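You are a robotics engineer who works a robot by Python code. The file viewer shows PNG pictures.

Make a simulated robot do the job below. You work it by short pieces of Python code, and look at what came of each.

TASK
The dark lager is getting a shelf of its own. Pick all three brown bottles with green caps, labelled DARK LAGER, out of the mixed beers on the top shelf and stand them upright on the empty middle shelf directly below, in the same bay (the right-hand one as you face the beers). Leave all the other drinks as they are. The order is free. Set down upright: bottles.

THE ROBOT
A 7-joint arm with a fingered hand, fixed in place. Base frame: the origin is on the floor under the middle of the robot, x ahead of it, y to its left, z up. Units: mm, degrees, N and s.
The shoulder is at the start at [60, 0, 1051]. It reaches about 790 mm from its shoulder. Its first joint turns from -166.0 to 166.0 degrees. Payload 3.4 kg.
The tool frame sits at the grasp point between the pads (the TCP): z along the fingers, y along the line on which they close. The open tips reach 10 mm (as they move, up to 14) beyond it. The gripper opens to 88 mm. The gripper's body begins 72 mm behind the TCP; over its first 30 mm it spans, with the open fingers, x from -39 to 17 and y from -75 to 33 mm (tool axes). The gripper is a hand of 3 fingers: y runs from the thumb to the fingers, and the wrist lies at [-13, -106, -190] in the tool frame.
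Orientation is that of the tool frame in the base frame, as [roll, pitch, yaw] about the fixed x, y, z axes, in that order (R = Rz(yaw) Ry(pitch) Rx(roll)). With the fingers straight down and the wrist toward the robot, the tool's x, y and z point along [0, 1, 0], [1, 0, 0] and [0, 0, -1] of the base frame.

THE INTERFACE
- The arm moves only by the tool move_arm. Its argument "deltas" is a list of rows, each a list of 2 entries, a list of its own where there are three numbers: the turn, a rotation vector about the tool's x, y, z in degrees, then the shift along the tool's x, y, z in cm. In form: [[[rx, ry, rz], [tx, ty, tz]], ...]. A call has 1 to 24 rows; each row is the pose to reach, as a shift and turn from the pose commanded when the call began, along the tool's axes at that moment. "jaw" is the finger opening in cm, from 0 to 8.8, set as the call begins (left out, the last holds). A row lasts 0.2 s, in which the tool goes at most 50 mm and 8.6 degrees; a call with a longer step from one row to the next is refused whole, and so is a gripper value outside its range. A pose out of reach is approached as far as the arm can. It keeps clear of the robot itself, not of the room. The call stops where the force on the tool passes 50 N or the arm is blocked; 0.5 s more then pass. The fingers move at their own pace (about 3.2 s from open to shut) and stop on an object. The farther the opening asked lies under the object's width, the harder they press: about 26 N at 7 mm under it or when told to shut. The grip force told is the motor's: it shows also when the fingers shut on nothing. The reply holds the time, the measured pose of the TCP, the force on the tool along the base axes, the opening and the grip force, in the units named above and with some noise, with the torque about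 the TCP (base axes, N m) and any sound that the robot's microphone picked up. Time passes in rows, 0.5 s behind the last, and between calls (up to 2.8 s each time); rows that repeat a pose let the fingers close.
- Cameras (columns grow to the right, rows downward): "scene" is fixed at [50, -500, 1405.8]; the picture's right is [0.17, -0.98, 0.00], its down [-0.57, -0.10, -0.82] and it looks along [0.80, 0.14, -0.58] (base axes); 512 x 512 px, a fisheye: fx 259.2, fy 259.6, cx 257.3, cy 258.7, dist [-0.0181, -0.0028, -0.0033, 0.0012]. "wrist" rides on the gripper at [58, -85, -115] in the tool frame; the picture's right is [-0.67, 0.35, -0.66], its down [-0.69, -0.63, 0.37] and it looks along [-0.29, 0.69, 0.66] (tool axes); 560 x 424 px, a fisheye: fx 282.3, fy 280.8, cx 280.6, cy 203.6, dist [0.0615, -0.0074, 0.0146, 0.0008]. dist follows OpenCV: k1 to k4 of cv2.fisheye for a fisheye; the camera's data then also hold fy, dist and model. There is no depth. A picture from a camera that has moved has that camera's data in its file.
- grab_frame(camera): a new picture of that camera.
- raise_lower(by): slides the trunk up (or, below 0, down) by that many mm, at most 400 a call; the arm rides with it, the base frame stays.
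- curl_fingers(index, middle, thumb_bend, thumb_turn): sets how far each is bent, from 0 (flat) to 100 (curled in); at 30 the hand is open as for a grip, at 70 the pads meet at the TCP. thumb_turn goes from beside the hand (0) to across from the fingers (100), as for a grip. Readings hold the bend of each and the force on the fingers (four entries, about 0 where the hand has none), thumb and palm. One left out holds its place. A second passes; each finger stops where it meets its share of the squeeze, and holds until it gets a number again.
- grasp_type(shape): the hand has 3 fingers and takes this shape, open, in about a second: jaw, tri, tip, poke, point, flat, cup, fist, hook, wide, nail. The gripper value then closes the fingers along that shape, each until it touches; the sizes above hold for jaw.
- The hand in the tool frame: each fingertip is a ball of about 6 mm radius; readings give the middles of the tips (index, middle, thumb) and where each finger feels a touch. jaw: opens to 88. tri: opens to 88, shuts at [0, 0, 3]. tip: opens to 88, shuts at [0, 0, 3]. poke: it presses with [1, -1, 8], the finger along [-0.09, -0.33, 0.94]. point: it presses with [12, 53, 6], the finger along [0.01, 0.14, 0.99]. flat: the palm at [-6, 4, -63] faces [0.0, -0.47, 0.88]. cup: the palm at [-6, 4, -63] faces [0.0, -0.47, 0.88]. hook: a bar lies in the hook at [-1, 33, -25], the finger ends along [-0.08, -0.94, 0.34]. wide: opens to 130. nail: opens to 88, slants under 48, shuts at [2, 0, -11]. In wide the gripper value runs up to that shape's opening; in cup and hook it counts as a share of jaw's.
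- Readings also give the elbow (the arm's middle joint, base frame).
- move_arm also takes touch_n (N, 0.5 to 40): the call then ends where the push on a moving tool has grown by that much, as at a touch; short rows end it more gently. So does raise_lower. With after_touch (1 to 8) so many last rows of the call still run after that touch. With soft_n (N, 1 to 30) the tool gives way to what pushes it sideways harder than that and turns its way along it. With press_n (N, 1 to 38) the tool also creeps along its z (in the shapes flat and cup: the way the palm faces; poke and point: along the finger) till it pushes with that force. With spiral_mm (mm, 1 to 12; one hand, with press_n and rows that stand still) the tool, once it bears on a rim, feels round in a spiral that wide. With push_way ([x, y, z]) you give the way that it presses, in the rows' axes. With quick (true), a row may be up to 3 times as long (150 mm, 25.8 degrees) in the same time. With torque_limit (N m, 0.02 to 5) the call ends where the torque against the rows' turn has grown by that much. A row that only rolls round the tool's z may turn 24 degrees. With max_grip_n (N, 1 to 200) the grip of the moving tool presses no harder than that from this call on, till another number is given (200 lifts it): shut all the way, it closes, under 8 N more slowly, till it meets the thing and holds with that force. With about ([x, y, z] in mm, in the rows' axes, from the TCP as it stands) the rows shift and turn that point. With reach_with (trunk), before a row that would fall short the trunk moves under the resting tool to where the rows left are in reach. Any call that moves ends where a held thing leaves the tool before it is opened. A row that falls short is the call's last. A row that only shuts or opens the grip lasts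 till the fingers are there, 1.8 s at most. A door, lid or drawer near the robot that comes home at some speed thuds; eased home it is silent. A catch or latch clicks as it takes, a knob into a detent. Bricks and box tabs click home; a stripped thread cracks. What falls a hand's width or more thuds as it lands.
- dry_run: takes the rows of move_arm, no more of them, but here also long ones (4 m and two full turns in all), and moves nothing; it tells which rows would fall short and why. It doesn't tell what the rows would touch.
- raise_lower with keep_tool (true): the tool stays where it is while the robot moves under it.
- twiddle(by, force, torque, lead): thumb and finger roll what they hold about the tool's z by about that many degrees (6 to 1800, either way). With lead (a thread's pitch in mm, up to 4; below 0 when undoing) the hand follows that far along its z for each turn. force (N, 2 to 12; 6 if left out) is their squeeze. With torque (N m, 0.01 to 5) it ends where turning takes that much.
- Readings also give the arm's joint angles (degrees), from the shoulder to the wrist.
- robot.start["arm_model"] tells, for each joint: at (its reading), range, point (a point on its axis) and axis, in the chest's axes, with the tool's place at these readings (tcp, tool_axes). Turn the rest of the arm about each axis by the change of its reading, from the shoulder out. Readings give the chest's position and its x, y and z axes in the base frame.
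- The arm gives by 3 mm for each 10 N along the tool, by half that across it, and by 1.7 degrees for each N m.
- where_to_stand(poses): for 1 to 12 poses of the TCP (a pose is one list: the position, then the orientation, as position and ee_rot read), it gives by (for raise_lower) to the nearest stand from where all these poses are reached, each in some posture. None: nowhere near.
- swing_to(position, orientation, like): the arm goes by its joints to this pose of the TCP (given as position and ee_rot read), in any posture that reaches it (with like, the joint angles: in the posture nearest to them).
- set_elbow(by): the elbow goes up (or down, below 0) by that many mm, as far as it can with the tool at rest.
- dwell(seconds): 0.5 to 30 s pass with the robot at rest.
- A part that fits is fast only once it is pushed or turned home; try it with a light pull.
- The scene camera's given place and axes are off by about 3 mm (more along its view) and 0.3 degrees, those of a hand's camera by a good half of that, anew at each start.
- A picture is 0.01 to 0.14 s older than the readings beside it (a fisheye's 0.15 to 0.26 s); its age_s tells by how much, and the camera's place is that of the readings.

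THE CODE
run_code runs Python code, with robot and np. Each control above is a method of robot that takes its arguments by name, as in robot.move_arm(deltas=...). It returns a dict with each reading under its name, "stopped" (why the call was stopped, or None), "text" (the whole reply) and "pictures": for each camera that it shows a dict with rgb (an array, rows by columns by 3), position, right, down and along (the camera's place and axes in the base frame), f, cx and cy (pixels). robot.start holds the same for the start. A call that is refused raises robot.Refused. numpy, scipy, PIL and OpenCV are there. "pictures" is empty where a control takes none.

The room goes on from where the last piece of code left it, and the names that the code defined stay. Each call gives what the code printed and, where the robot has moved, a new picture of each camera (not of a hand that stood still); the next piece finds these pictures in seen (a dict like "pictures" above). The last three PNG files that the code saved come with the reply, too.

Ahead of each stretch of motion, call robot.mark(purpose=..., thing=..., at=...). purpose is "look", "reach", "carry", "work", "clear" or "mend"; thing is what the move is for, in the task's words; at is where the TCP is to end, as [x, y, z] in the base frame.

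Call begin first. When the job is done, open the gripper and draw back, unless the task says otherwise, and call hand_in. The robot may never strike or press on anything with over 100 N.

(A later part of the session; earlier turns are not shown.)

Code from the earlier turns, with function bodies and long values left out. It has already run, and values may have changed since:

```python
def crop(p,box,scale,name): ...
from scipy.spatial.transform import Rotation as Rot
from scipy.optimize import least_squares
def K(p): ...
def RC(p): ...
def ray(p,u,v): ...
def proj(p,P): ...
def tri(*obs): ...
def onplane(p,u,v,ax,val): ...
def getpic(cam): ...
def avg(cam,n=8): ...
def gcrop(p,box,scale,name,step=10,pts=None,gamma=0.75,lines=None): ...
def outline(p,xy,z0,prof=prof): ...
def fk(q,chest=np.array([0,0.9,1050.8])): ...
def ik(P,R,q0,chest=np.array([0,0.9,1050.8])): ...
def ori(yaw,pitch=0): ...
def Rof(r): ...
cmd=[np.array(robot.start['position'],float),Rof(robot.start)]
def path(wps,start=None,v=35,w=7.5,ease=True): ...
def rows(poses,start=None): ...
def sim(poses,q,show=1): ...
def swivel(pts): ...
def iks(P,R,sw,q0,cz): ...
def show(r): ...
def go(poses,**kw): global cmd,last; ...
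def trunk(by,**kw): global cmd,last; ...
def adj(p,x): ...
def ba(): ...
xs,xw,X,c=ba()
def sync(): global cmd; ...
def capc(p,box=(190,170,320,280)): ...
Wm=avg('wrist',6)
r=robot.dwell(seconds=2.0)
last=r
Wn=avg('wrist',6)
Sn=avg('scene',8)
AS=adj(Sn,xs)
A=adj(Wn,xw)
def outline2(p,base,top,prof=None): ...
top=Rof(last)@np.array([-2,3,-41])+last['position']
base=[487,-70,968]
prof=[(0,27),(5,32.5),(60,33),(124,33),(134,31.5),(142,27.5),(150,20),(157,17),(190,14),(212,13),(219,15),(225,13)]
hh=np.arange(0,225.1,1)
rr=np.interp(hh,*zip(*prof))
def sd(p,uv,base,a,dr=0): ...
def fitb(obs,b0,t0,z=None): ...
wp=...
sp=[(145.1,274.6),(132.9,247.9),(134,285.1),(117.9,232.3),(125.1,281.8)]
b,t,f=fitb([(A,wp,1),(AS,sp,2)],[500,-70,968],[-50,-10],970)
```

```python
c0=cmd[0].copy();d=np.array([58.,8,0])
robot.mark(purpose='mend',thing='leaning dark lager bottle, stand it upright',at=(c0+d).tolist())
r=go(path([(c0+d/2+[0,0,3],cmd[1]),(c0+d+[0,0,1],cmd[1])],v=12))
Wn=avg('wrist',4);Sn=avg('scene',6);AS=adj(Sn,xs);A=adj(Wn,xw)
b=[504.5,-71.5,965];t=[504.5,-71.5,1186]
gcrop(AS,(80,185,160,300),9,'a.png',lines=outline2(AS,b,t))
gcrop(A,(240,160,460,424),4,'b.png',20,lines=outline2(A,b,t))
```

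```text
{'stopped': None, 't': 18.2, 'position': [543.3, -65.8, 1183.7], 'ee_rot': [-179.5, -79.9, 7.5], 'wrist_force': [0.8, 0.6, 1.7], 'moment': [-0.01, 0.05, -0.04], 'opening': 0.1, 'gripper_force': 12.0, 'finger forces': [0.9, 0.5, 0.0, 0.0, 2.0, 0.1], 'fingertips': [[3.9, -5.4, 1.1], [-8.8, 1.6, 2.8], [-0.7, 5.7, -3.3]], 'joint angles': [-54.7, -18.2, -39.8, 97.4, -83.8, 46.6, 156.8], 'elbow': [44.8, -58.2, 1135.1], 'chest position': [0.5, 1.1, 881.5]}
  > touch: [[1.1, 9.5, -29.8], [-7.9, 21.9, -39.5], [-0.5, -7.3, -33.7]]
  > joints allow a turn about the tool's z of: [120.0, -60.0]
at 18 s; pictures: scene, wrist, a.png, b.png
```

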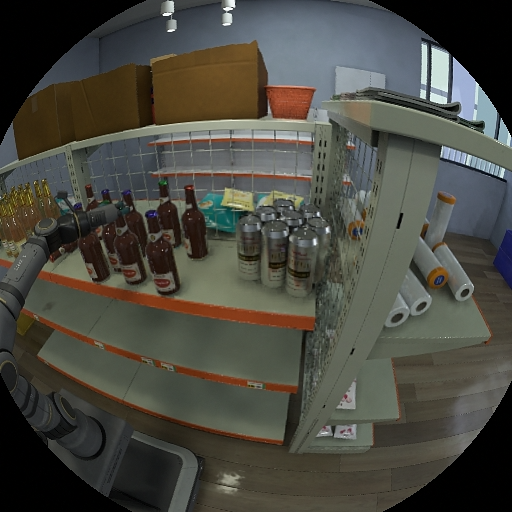

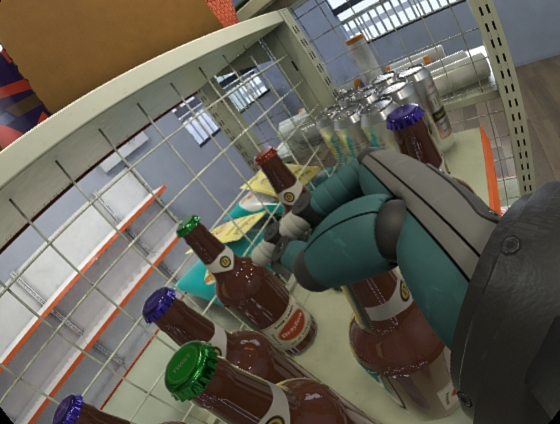

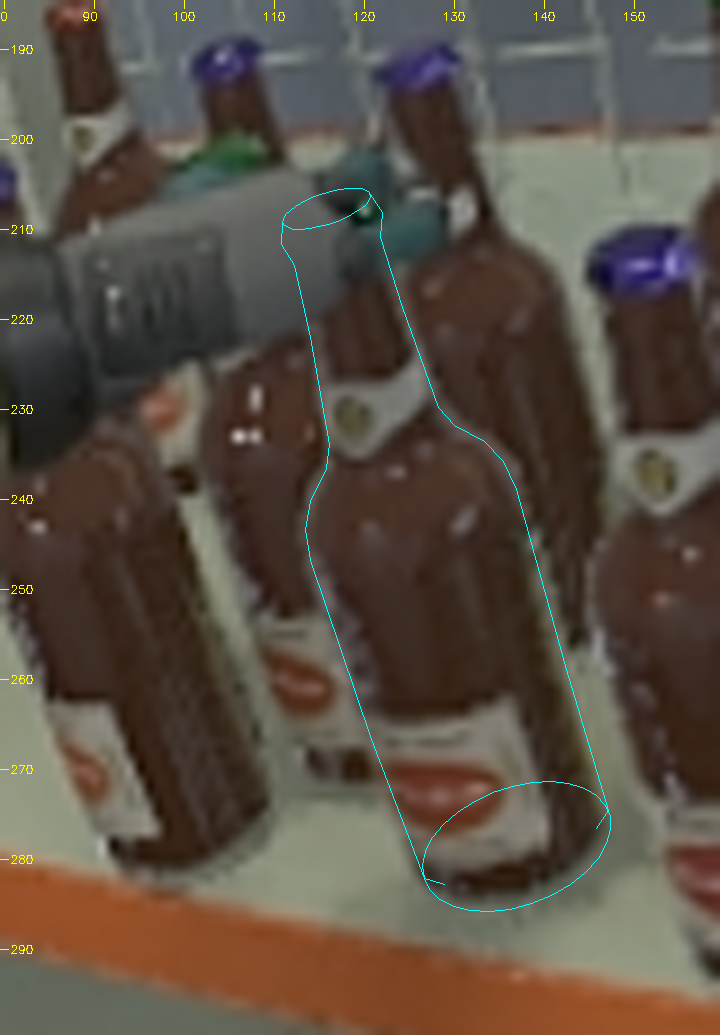

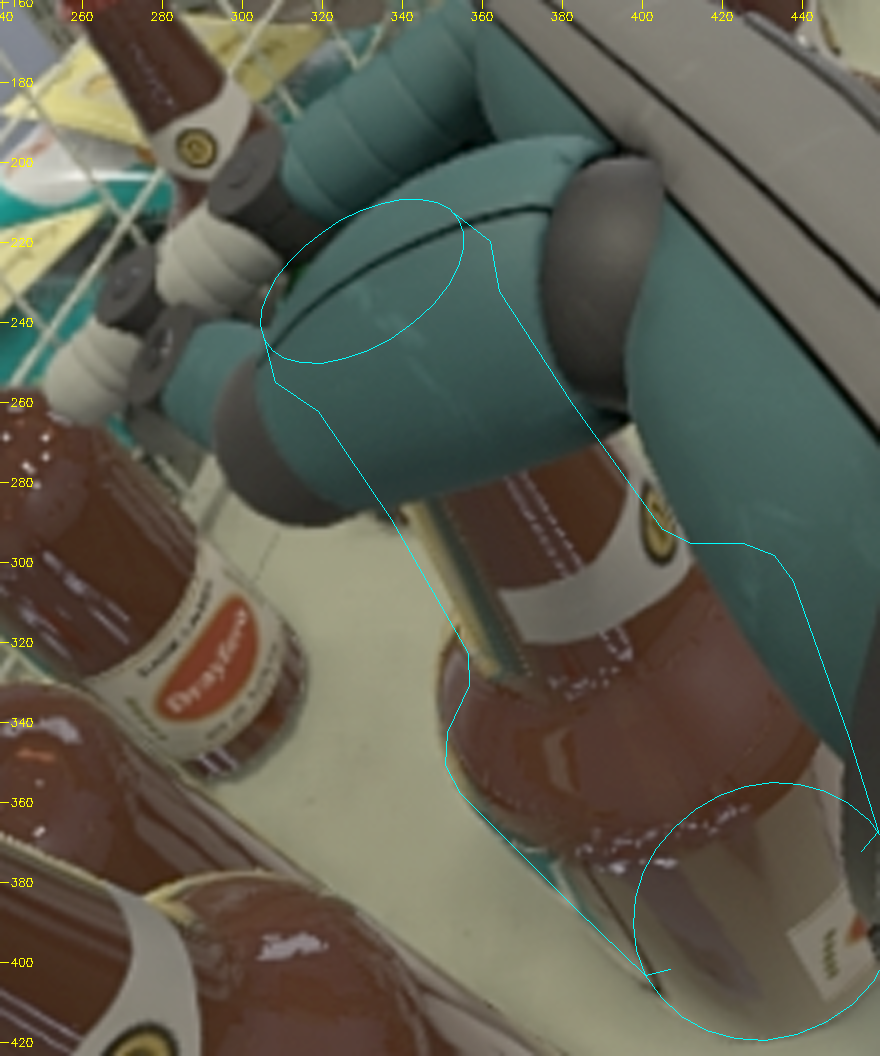

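```python
X['G1']=np.array([504,-71.7,1185.5])
PIT=4
N=np.array([0,0,-45.5]);ZN=1154
def npose(x,y,z,yaw,pit=None):
    R=ori(yaw,PIT if pit is None else pit);return (np.array([x,y,z],float)-R@N,R)
gp=npose(*X['G1'][:2],ZN,8)
robot.mark(purpose='mend',thing='first dark lager bottle, grip its neck anew',at=gp[0].tolist())
r=go([tuple(cmd)]+path([gp],v=12),jaw=4.0)
Wn=avg('wrist',4);Sn=avg('scene',6);AS=adj(Sn,xs);A=adj(Wn,xw)
b=[504,-71.7,965];t=[504,-71.7,1186]
gcrop(AS,(80,185,160,300),9,'a.png',lines=outline2(AS,b,t))
gcrop(A,(240,130,460,424),4,'b.png',20,lines=outline2(A,b,t))
```

```text
{'stopped': None, 't': 21.6, 'position': [548.7, -66.4, 1151.0], 'ee_rot': [-175.7, -85.9, 3.8], 'wrist_force': [-0.6, 0.2, 0.0], 'moment': [-0.03, -0.04, 0.0], 'opening': 40.6, 'gripper_force': 0.1, 'finger forces': [0.0, 0.0, 0.0, 0.0, 0.1, 0.0], 'fingertips': [[4.7, 25.4, 2.7], [-8.8, 25.4, 3.6], [0.4, -27.1, 3.0]], 'joint angles': [-83.7, -34.6, -56.1, 107.6, -112.5, 60.8, 172.2], 'elbow': [72.6, -133.7, 1109.5], 'chest position': [0.6, 0.9, 881.0]}
  > joints allow a turn about the tool's z of: [60.0, -50.0]
at 22 s; pictures: scene, wrist, a.png, b.png
```

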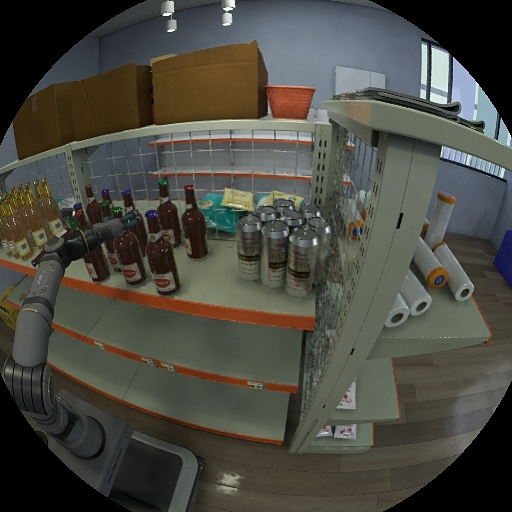

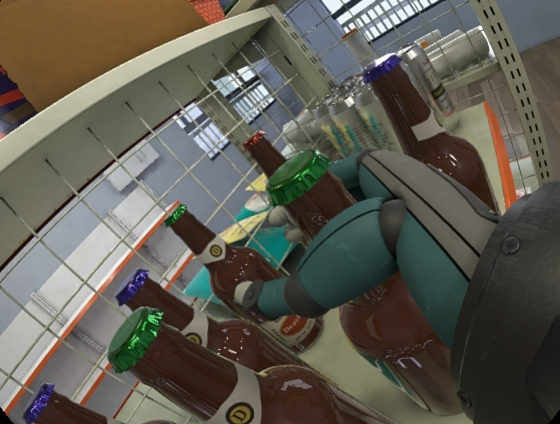

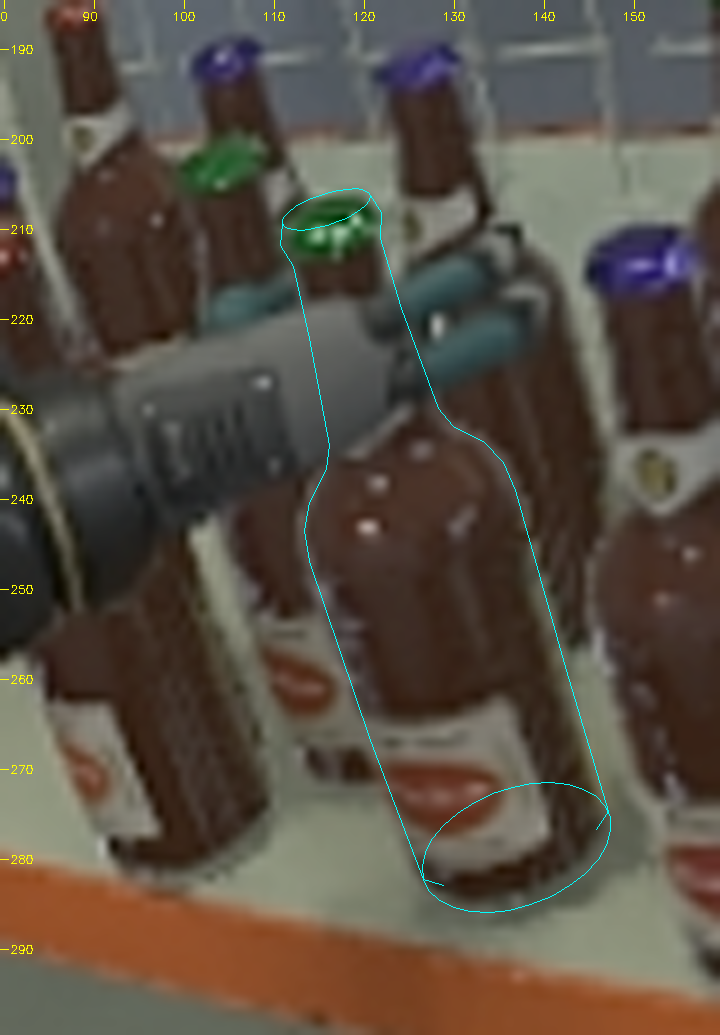

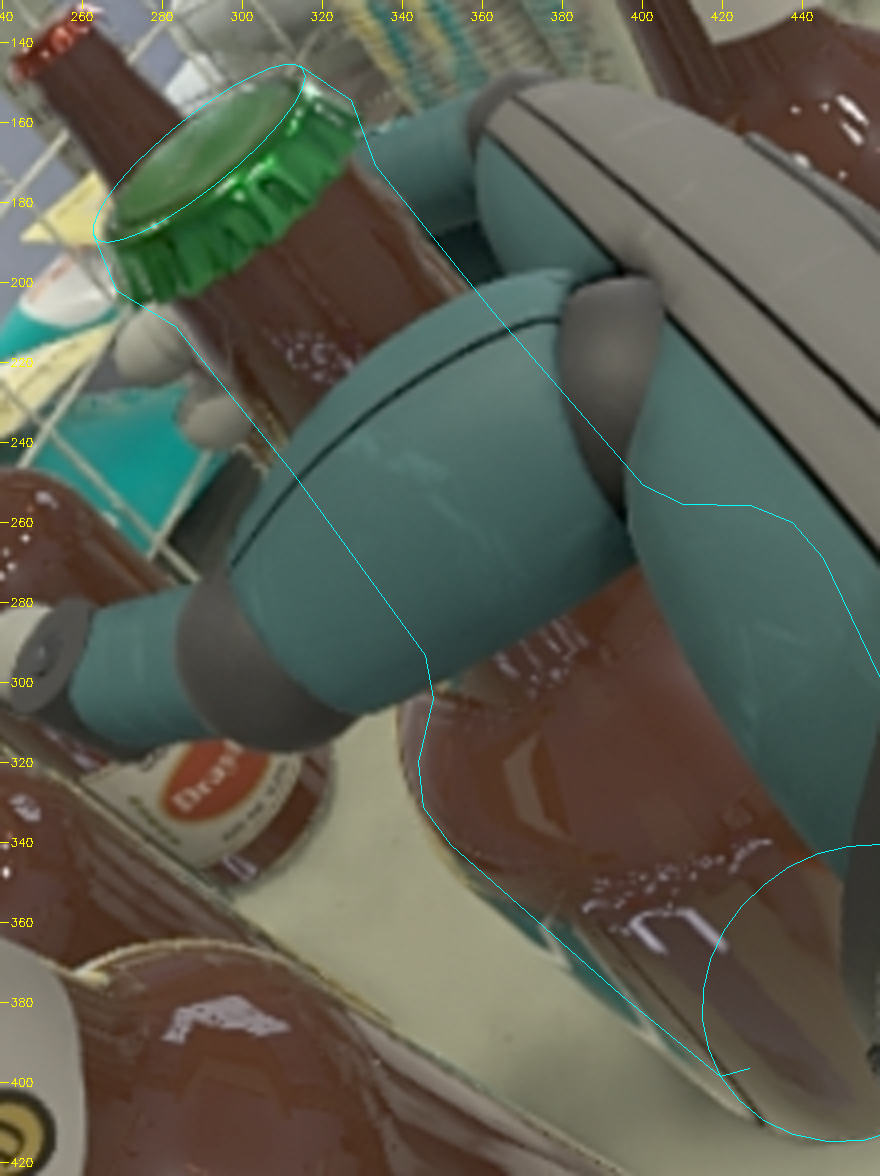

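```python
print(last['bend']);Wpre=Wn;Lpre=last
r=robot.curl_fingers(index=100,middle=100);last=r;show(r);print(r['bend'])
Wn=avg('wrist',4);Sn=avg('scene',6);AS=adj(Sn,xs);A=adj(Wn,xw)
gcrop(AS,(80,185,160,300),9,'a.png',lines=outline2(AS,b,t))
gcrop(A,(240,130,460,424),4,'b.png',20,lines=outline2(A,b,t))
```

```text
[52.0, 52.0, 53.0, 100.0]
{'stopped': None, 't': 23.1, 'position': [548.8, -66.9, 1151.1], 'ee_rot': [-176.9, -85.8, 5.0], 'wrist_force': [0.0, -1.6, 0.9], 'moment': [-0.01, 0.02, 0.06], 'opening': 7.2, 'gripper_force': 0.1, 'finger forces': [1.1, 0.0, 0.1, 0.1, 0.1, 0.0], 'fingertips': [[1.6, -14.5, -16.5], [-8.0, -16.8, -27.6], [0.4, -27.1, 3.0]], 'joint angles': [-83.7, -34.6, -56.1, 107.5, -112.4, 60.6, 172.1], 'elbow': [72.7, -135.7, 1104.9], 'chest position': [0.6, 0.7, 881.0]}
  > mean force: [0.16, -0.31, 0.09]
  > touch: [[7.5, 12.6, -44.6], -, -]
[83.0, 88.0, 55.0, 100.0]
at 23 s; pictures: scene, wrist, a.png, b.png
```

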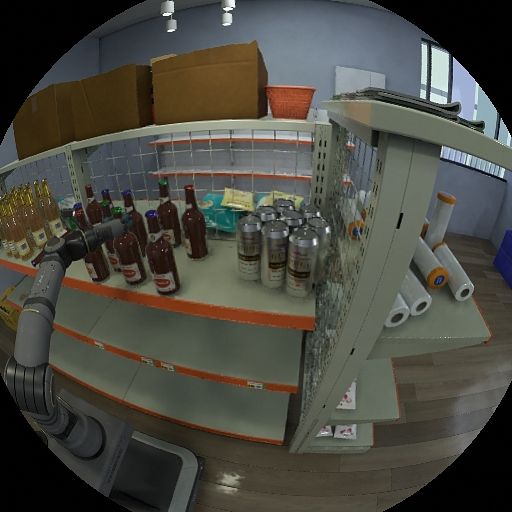

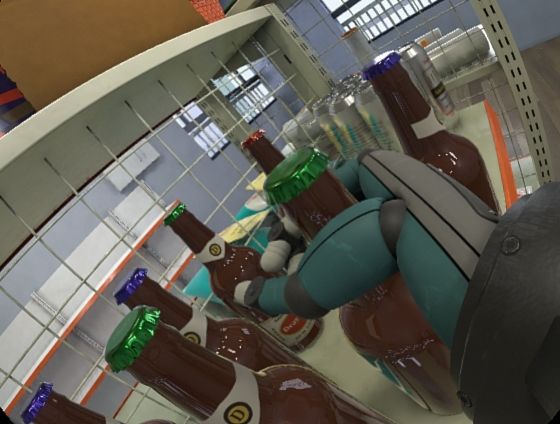

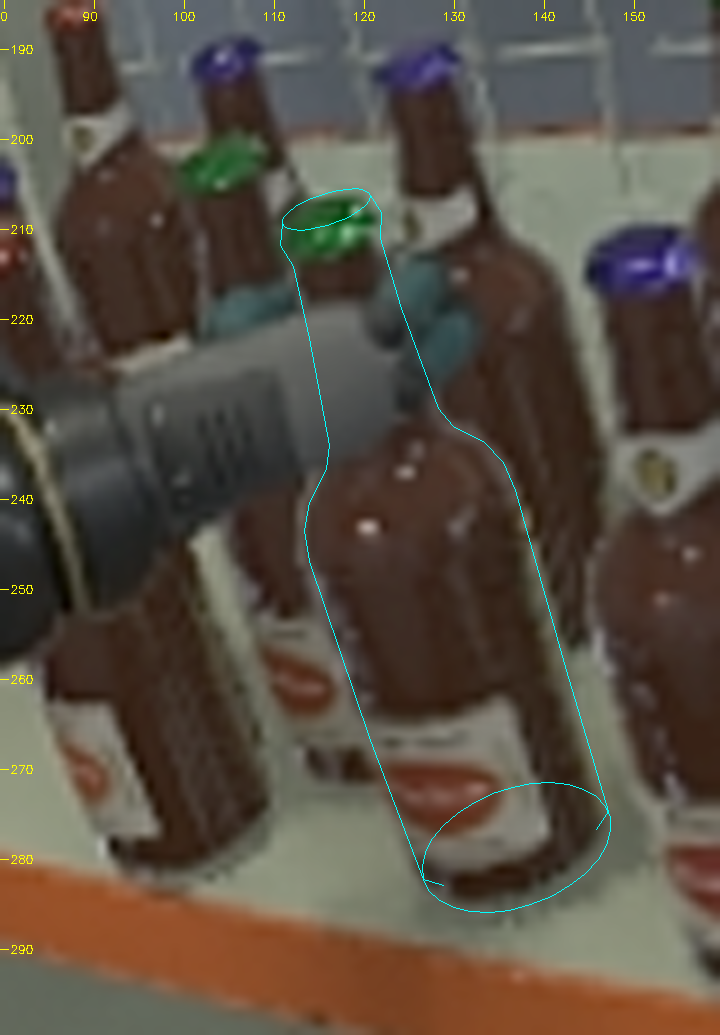

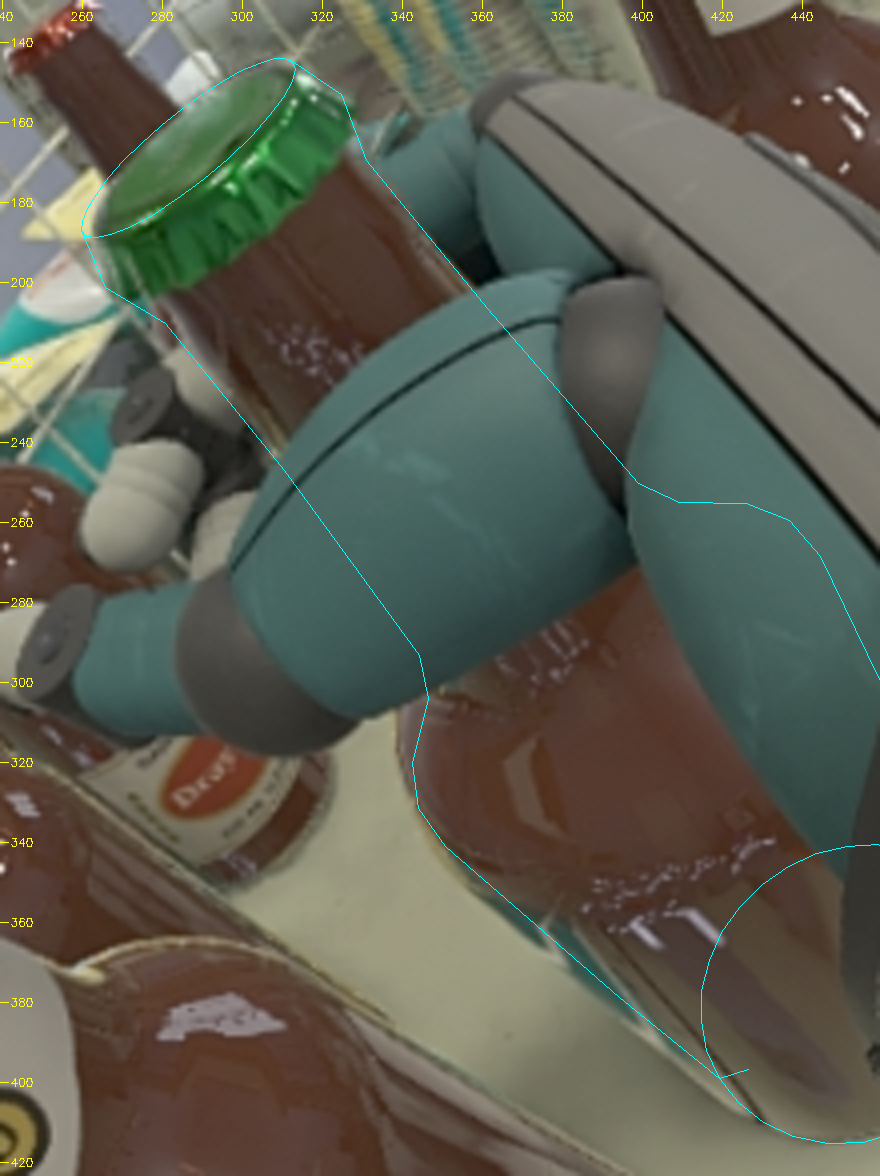

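```python
r=robot.dwell(seconds=1.0);last=r;show(r);print(r['bend'])
Wn=avg('wrist',4);Sn=avg('scene',6);AS=adj(Sn,xs);A=adj(Wn,xw)
gcrop(AS,(80,185,160,300),9,'a.png',lines=outline2(AS,b,t))
gcrop(A,(240,130,460,424),4,'b.png',20,lines=outline2(A,b,t))
```

```text
{'stopped': None, 't': 24.1, 'position': [549.1, -66.3, 1150.9], 'ee_rot': [-176.0, -85.9, 3.9], 'wrist_force': [1.8, -0.5, 0.2], 'moment': [0.07, -0.05, -0.02], 'opening': 8.9, 'gripper_force': 6.6, 'finger forces': [2.9, 7.6, 0.0, 0.0, 0.0, 3.1], 'fingertips': [[2.2, -15.8, -19.1], [-7.9, -14.1, -39.6], [0.4, -27.1, 3.0]], 'joint angles': [-83.8, -34.5, -56.1, 107.5, -112.4, 60.7, 172.3], 'elbow': [73.3, -132.9, 1103.0], 'chest position': [0.7, 0.9, 881.0]}
  > mean force: [1.25, -0.22, 0.6]
  > touch: [[7.6, 15.4, -52.7], [-8.1, -11.8, -41.5], -]
[84.0, 94.0, 41.0, 100.0]
at 24 s; pictures: scene, wrist, a.png, b.png
```

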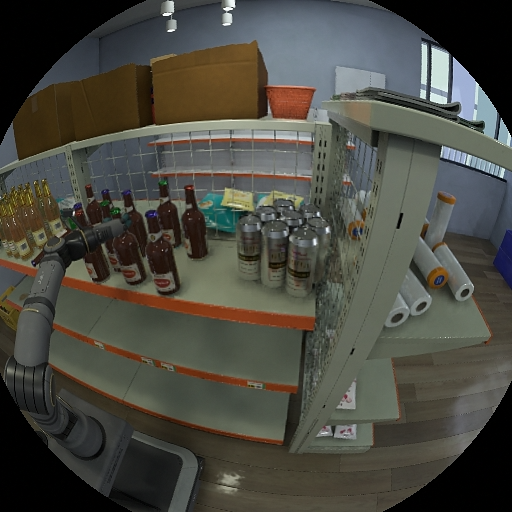

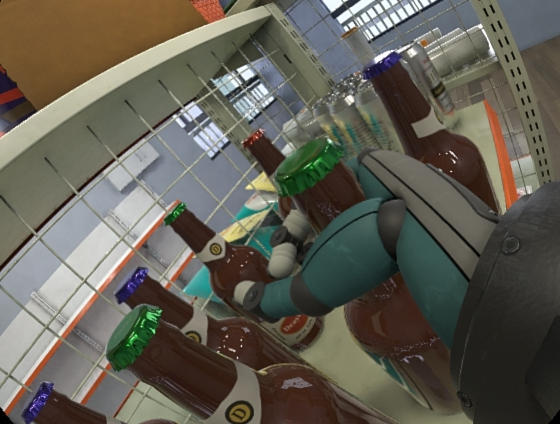

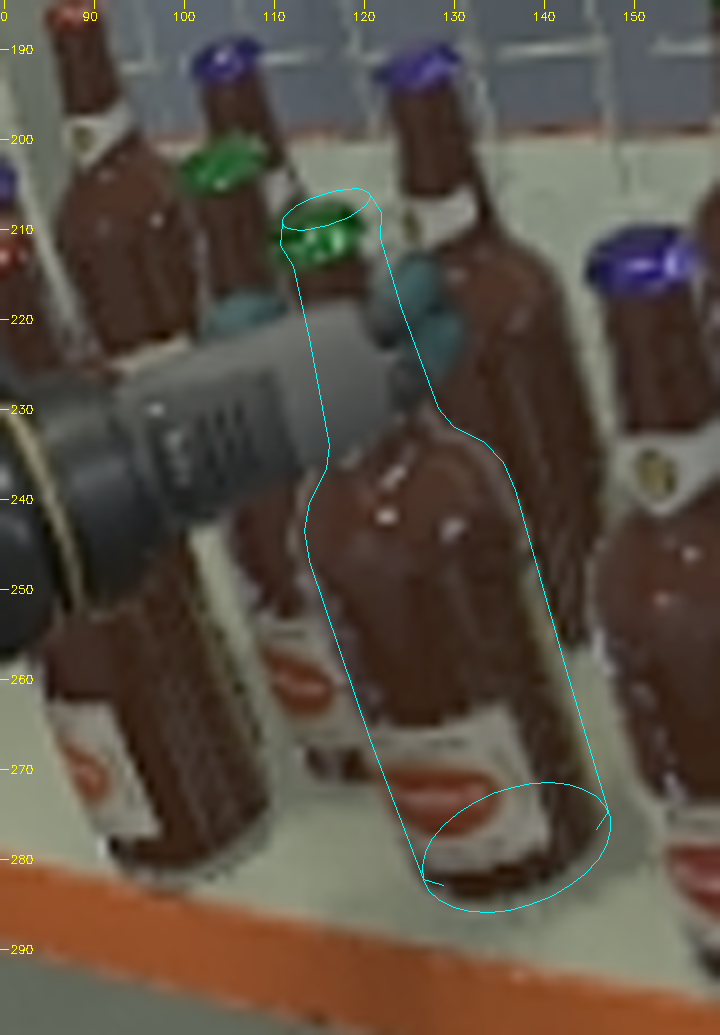

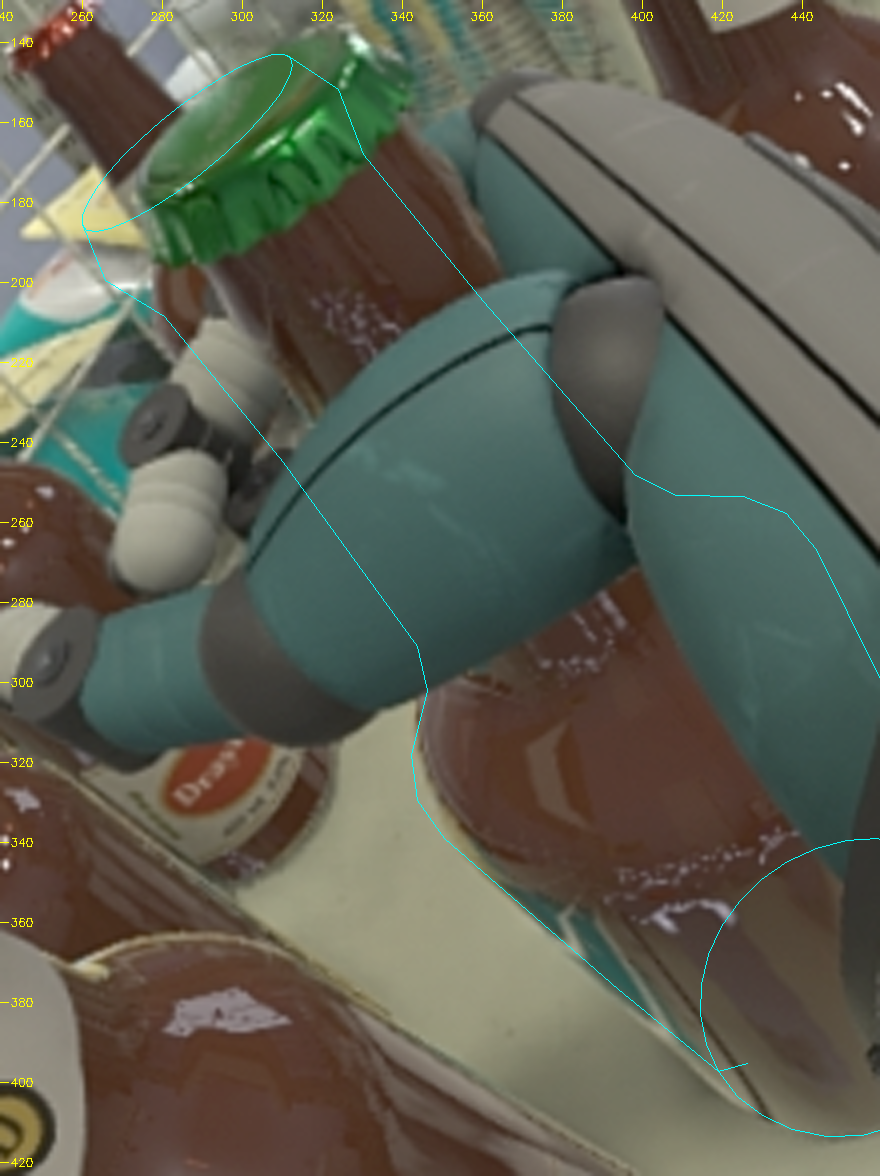

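```python
r=robot.curl_fingers(index=56,middle=56);last=r;show(r);print(r['bend'])
if max(r['bend'][:2])>66:
    r=robot.dwell(seconds=0.5);show(r);print(r['bend'])
r=robot.curl_fingers(thumb_bend=100);last=r;show(r);print(r['bend'])
r=robot.dwell(seconds=1.0);last=r;show(r);print(r['bend'])
Wn=avg('wrist',4);Sn=avg('scene',6);AS=adj(Sn,xs);A=adj(Wn,xw)
gcrop(AS,(80,185,160,300),9,'a.png',lines=outline2(AS,b,t))
gcrop(A,(240,130,460,424),4,'b.png',20,lines=outline2(A,b,t))
```

```text
{'stopped': None, 't': 25.5, 'position': [548.9, -66.4, 1151.1], 'ee_rot': [-177.4, -85.9, 5.4], 'wrist_force': [-1.3, -0.6, 0.2], 'moment': [0.03, 0.02, 0.0], 'opening': 32.7, 'gripper_force': 0.1, 'finger forces': [0.1, 0.1, 0.1, 0.0, 0.0, 0.5], 'fingertips': [[4.9, 21.0, 2.7], [-8.7, 16.1, -1.0], [0.4, -27.1, 3.0]], 'joint angles': [-83.7, -34.5, -56.1, 107.5, -112.4, 60.7, 172.2], 'elbow': [73.3, -132.9, 1103.0], 'chest position': [0.5, 0.8, 881.0]}
  > mean force: [0.05, -0.35, 0.01]
[57.0, 65.0, 55.0, 100.0]
{'stopped': None, 't': 27.9, 'position': [548.9, -66.2, 1151.5], 'ee_rot': [-179.2, -86.2, 7.2], 'wrist_force': [-0.3, -1.3, -1.0], 'moment': [-0.11, -0.19, 0.0], 'opening': 19.5, 'gripper_force': 32.4, 'finger forces': [2.1, 0.1, 0.0, 0.0, 30.6, 32.1], 'fingertips': [[5.2, 22.2, 3.6], [-9.2, 20.6, 3.7], [17.4, 26.9, -29.6]], 'joint angles': [-83.5, -34.5, -55.9, 107.7, -112.8, 60.7, 172.5], 'elbow': [70.2, -134.3, 1105.1], 'chest position': [-0.0, 0.1, 879.7]}
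  > mean force: [-0.4, -0.14, -0.79]
  > touch: [[9.8, 23.2, -48.4], -, [23.8, -0.6, -45.5]]
[55.0, 56.0, 100.0, 51.0]
{'stopped': None, 't': 28.9, 'position': [548.9, -66.1, 1151.2], 'ee_rot': [-179.2, -86.2, 7.1], 'wrist_force': [-0.3, -0.5, -2.1], 'moment': [-0.13, -0.2, -0.01], 'opening': 19.5, 'gripper_force': 31.9, 'finger forces': [2.4, 0.0, 0.0, 0.0, 30.4, 31.5], 'fingertips': [[5.2, 22.2, 3.6], [-9.2, 20.6, 3.7], [16.2, 25.4, -28.8]], 'joint angles': [-83.5, -34.5, -56.0, 107.8, -112.9, 60.7, 172.6], 'elbow': [70.2, -134.3, 1105.1], 'chest position': [-0.0, 0.1, 879.7]}
  > mean force: [-0.02, -0.09, -1.2]
  > touch: [[9.8, 22.9, -48.4], -, [22.6, -1.2, -45.7]]
[56.0, 56.0, 100.0, 50.0]
at 29 s; pictures: scene, wrist, a.png, b.png
```

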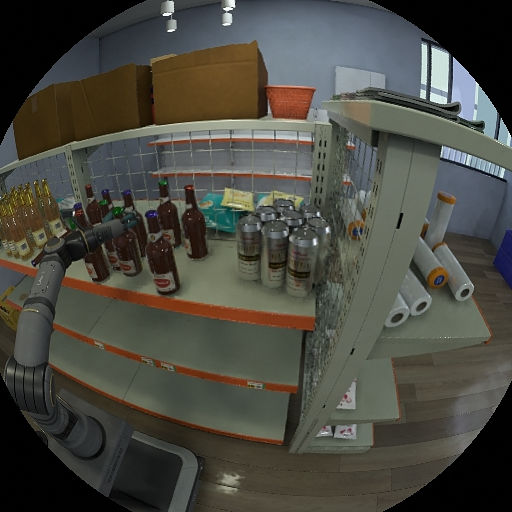

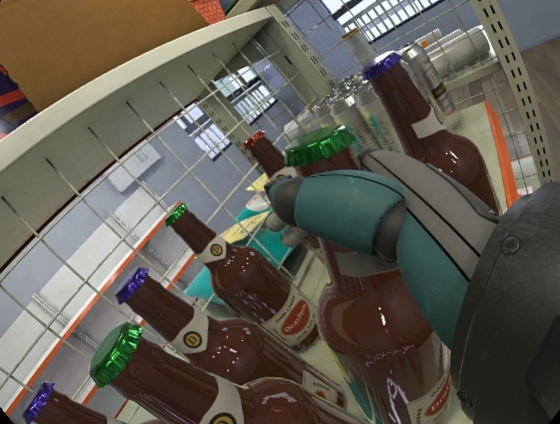

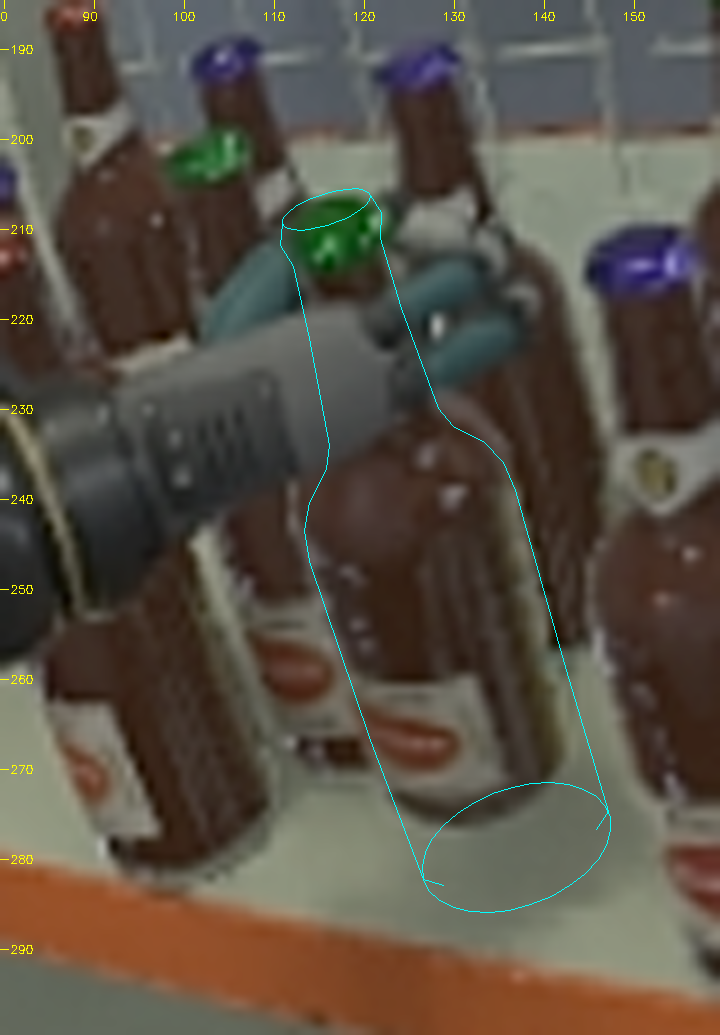

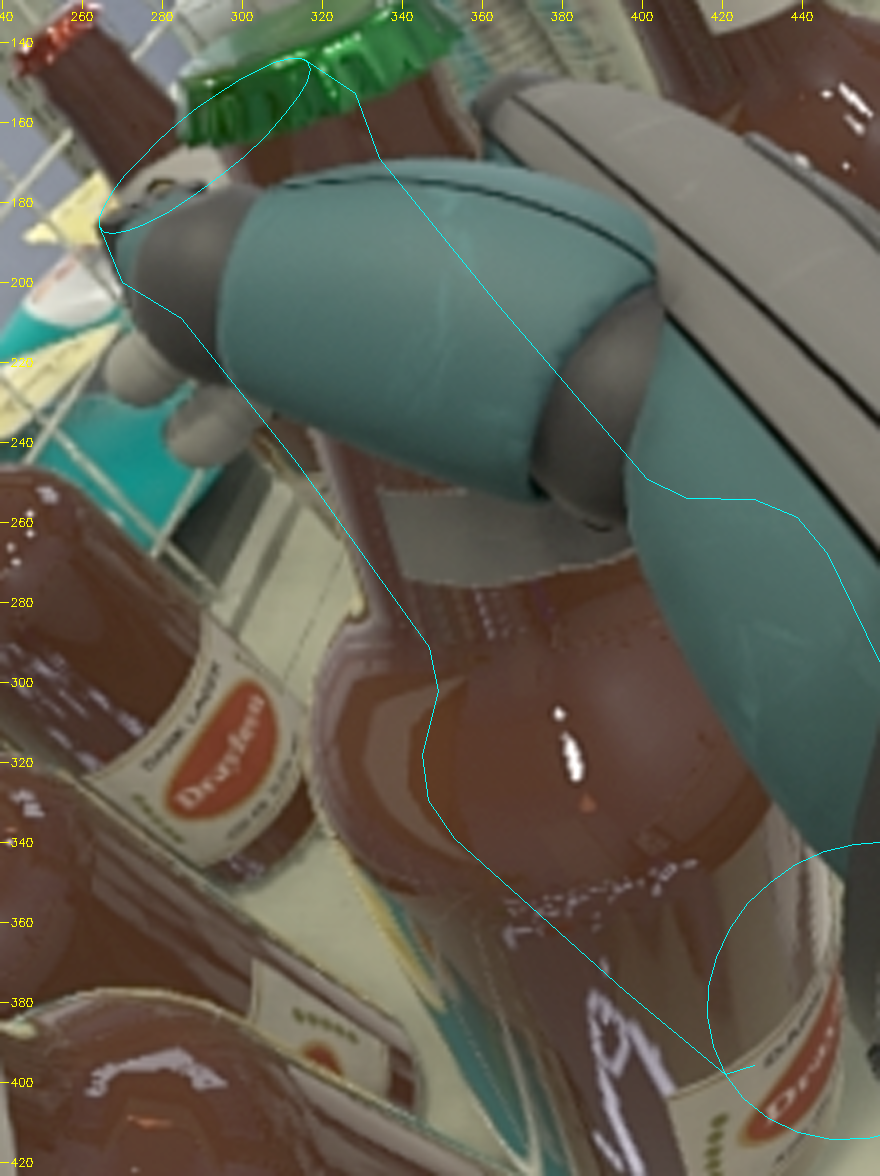

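```python
Wn=avg('wrist',6);Sn=avg('scene',10);AS=adj(Sn,xs);A=adj(Wn,xw)
gcrop(AS,(70,180,180,300),8,'a.png')
gcrop(A,(270,110,470,424),3,'b.png',20)
gcrop(A,(0,240,280,424),4,'c.png',20,lines=sum([outline(A,X[k],963,prof) for k in ('G2','B_b2','B_b1')],[]))
print(capc(Wpre,(80,290,190,400)),capc(Wn,(70,290,190,400)),capc(Wn,(270,110,370,190)))
```

```text
[ 134.6  338.8 1963. ] [ 115.9  354.6 1647. ] [ 318.   145.9 1674.5]
at 29 s; pictures: a.png, b.png, c.png
```

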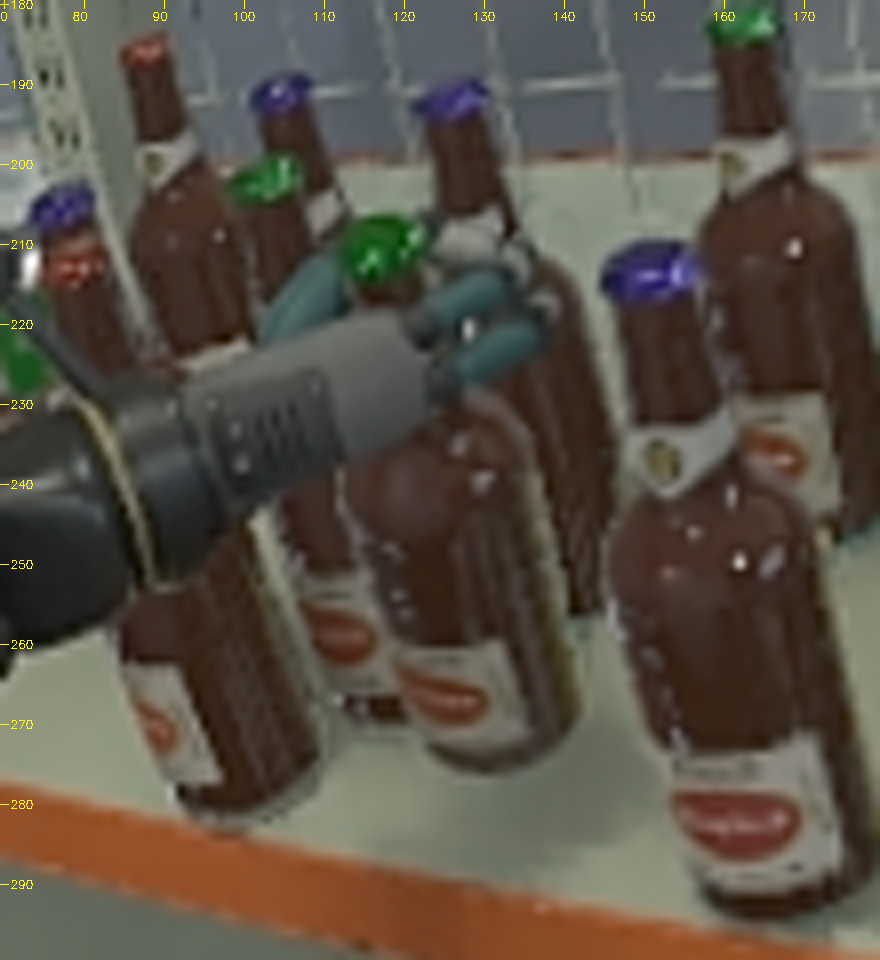

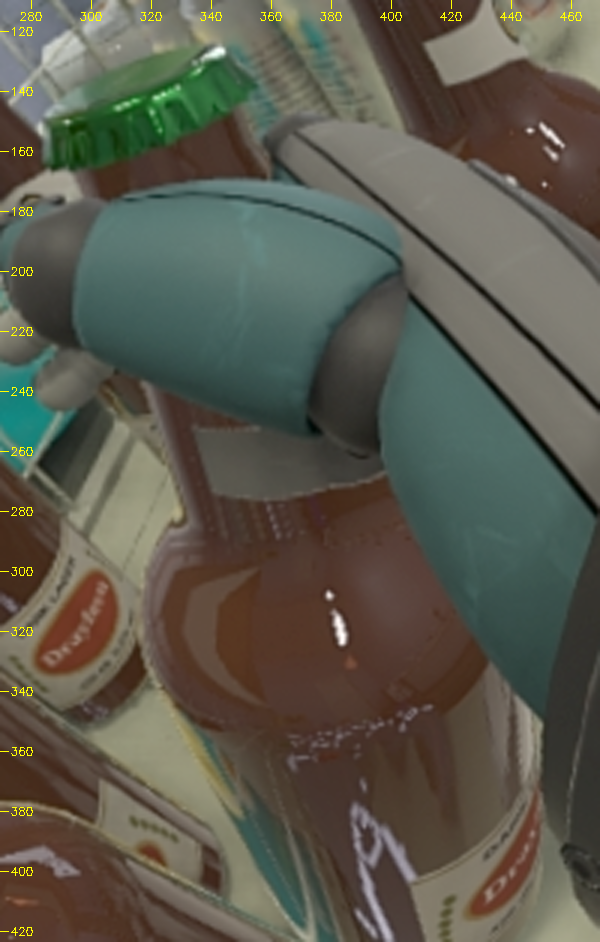

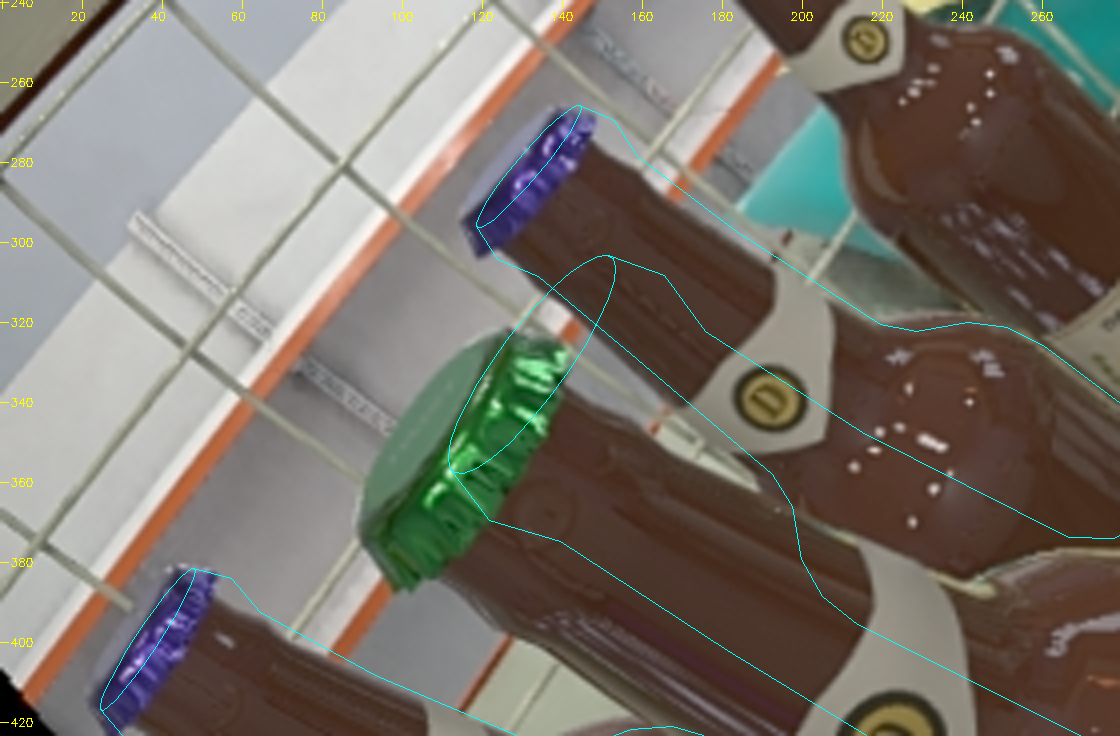

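```python
def px(pts,org,sc): return [((x+.5)/sc-.5+org[0],(y+.5)/sc-.5+org[1]) for x,y in pts]
wp=px([(140,630),(175,730),(260,900),(541,880),(538,730),(183,510),(145,390),(43,160),(258,90),(150,68)],(270,110),3)
sp=px([(580,690),(555,540),(530,440),(490,775),(425,745),(340,490),(378,620),(555,745)],(70,180),8)
b1,t1,f=fitb([(A,wp,1),(AS,sp,2)],[530,-40,975],[-30,-40]);print(b1,t1,f)
print(tri((AS,117.6,210.1),(A,320,144)))
print('G2',tri((AS,102.6,201.6),(A,116.8,353.8)))
gcrop(AS,(80,185,160,300),9,'a.png',lines=outline2(AS,b1,t1))
gcrop(A,(240,110,470,424),3,'b.png',20,lines=outline2(A,b1,t1))
```

```text
[530.4 -40.5 980.7] [ 495.7  -83.2 1195.8] [ 0.5  2.1  5.6 -1.1  0.8 -4.8 -1.   0.1  3.4 -9.4  0.2  1.5  0.8  0.6 -0.4 -0.1  0.1  0.1]
(array([ 495.3,  -84.2, 1188.1]), [array([ 0. , -0.1]), array([0.3, 0.2])])
G2 (array([ 552.3,   19. , 1185.7]), [array([0. , 0.1]), array([-0.7, -0.3])])
at 29 s; pictures: a.png, b.png
```

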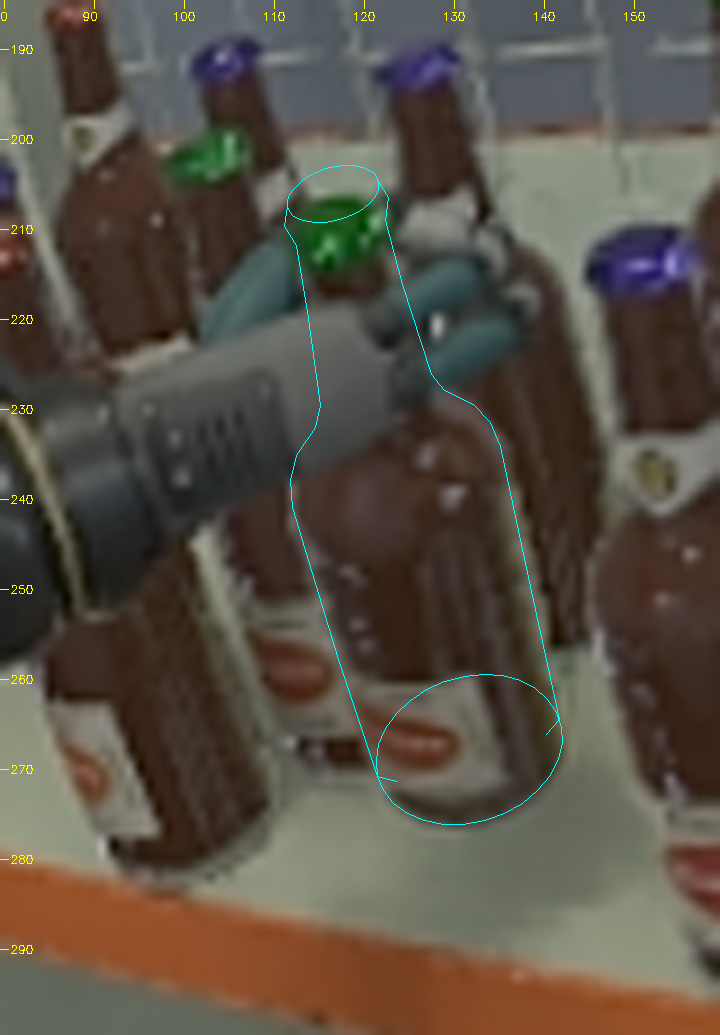

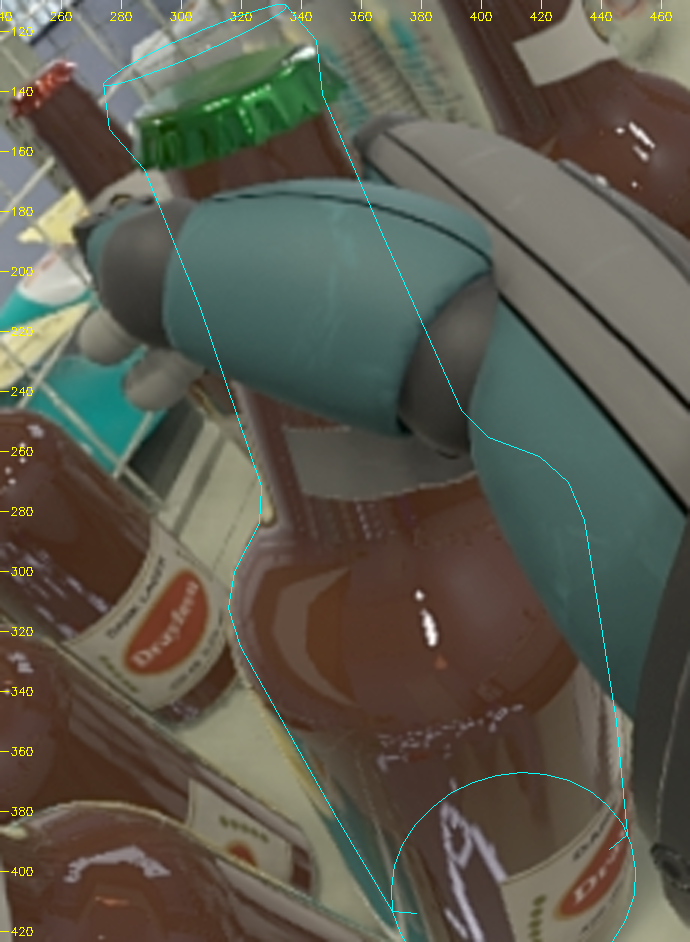

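```python
X['G2']=np.array([552.3,19,1185.5])
cap=np.array([495.3,-84.2,1188.1]);ax=cap-[531,-41,978];ax/=np.linalg.norm(ax)
rv=np.cross(ax,[0,0,1.]);rv=rv/np.linalg.norm(rv)*np.arccos(ax[2]);print(np.degrees(rv))
def rotabout(pose,c,rv,sh=(0,0,0)):
    Q=Rot.from_rotvec(rv).as_matrix();return (c+Q@(pose[0]-c)+sh,Q@pose[1])
p=path([rotabout(cmd,cap,rv*.2,[-2,-2,12]),rotabout(cmd,cap,rv,[0,0,18])],v=10,w=4)
d=robot.dry_run(deltas=rows(p));print(d['text'])
robot.mark(purpose='mend',thing='first dark lager bottle, bring it upright in the hand',at=p[-1][0].tolist())
r=robot.curl_fingers(middle=100);last=r;show(r);print(r['bend'])
r=go(p);print(r['bend'])
Wn=avg('wrist',4);Sn=avg('scene',8);AS=adj(Sn,xs);A=adj(Wn,xw)
t=cap+[0,0,18];b=t-[0,0,219]
gcrop(AS,(80,185,160,300),9,'a.png',lines=outline2(AS,b,t))
gcrop(A,(240,110,470,424),3,'b.png',20,lines=outline2(A,b,t))
print(capc(Wn,(270,110,370,190)))
```

```text
[-11.5   9.5   0. ]
every row is in reach
fingertips at the last pose, as now bent (base frame): [[549.0, -95.0, 1166.0], [547.0, -96.0, 1152.0], [522.0, -99.0, 1186.0]]
{'stopped': None, 't': 30.6, 'position': [547.5, -64.7, 1153.8], 'ee_rot': [-178.7, -86.2, 6.7], 'wrist_force': [-0.1, 1.5, 3.1], 'moment': [0.1, 0.0, -0.06], 'opening': 18.5, 'gripper_force': 26.1, 'finger forces': [0.0, 15.4, 0.1, 0.0, 26.4, 10.7], 'fingertips': [[3.4, 22.9, 4.4], [-6.3, -18.2, -36.2], [13.7, 27.0, -27.7]], 'joint angles': [-83.6, -34.4, -55.9, 107.4, -112.6, 60.8, 172.3], 'elbow': [73.6, -132.5, 1105.4], 'chest position': [-0.1, -0.5, 880.1]}
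  > mean force: [0.1, -0.27, -0.86]
  > touch: [-, [-7.7, 16.0, -43.2], [10.8, -8.8, -50.4]]
[54.0, 93.0, 100.0, 79.0]
{'stopped': None, 't': 32.4, 'position': [541.5, -74.7, 1160.3], 'ee_rot': [146.5, -72.4, 41.3], 'wrist_force': [0.2, 0.2, -6.9], 'moment': [0.08, -0.47, -0.04], 'opening': 18.0, 'gripper_force': 22.3, 'finger forces': [0.1, 14.6, 0.0, 0.1, 21.3, 9.1], 'fingertips': [[3.4, 23.9, 3.7], [-8.0, -16.4, -38.6], [13.8, 27.1, -27.1]], 'joint angles': [-80.8, -33.8, -53.2, 103.7, -105.8, 60.4, 151.8], 'elbow': [69.4, -129.7, 1107.9], 'chest position': [0.5, 0.4, 881.0]}
  > touch: [-, [-8.4, 15.8, -44.9], [8.3, -9.6, -50.5]]
  > joints allow a turn about the tool's z of: [100.0, -60.0]
[53.0, 94.0, 97.0, 87.0]
[ 317.1  165.5 1336. ]
at 32 s; pictures: scene, wrist, a.png, b.png
```

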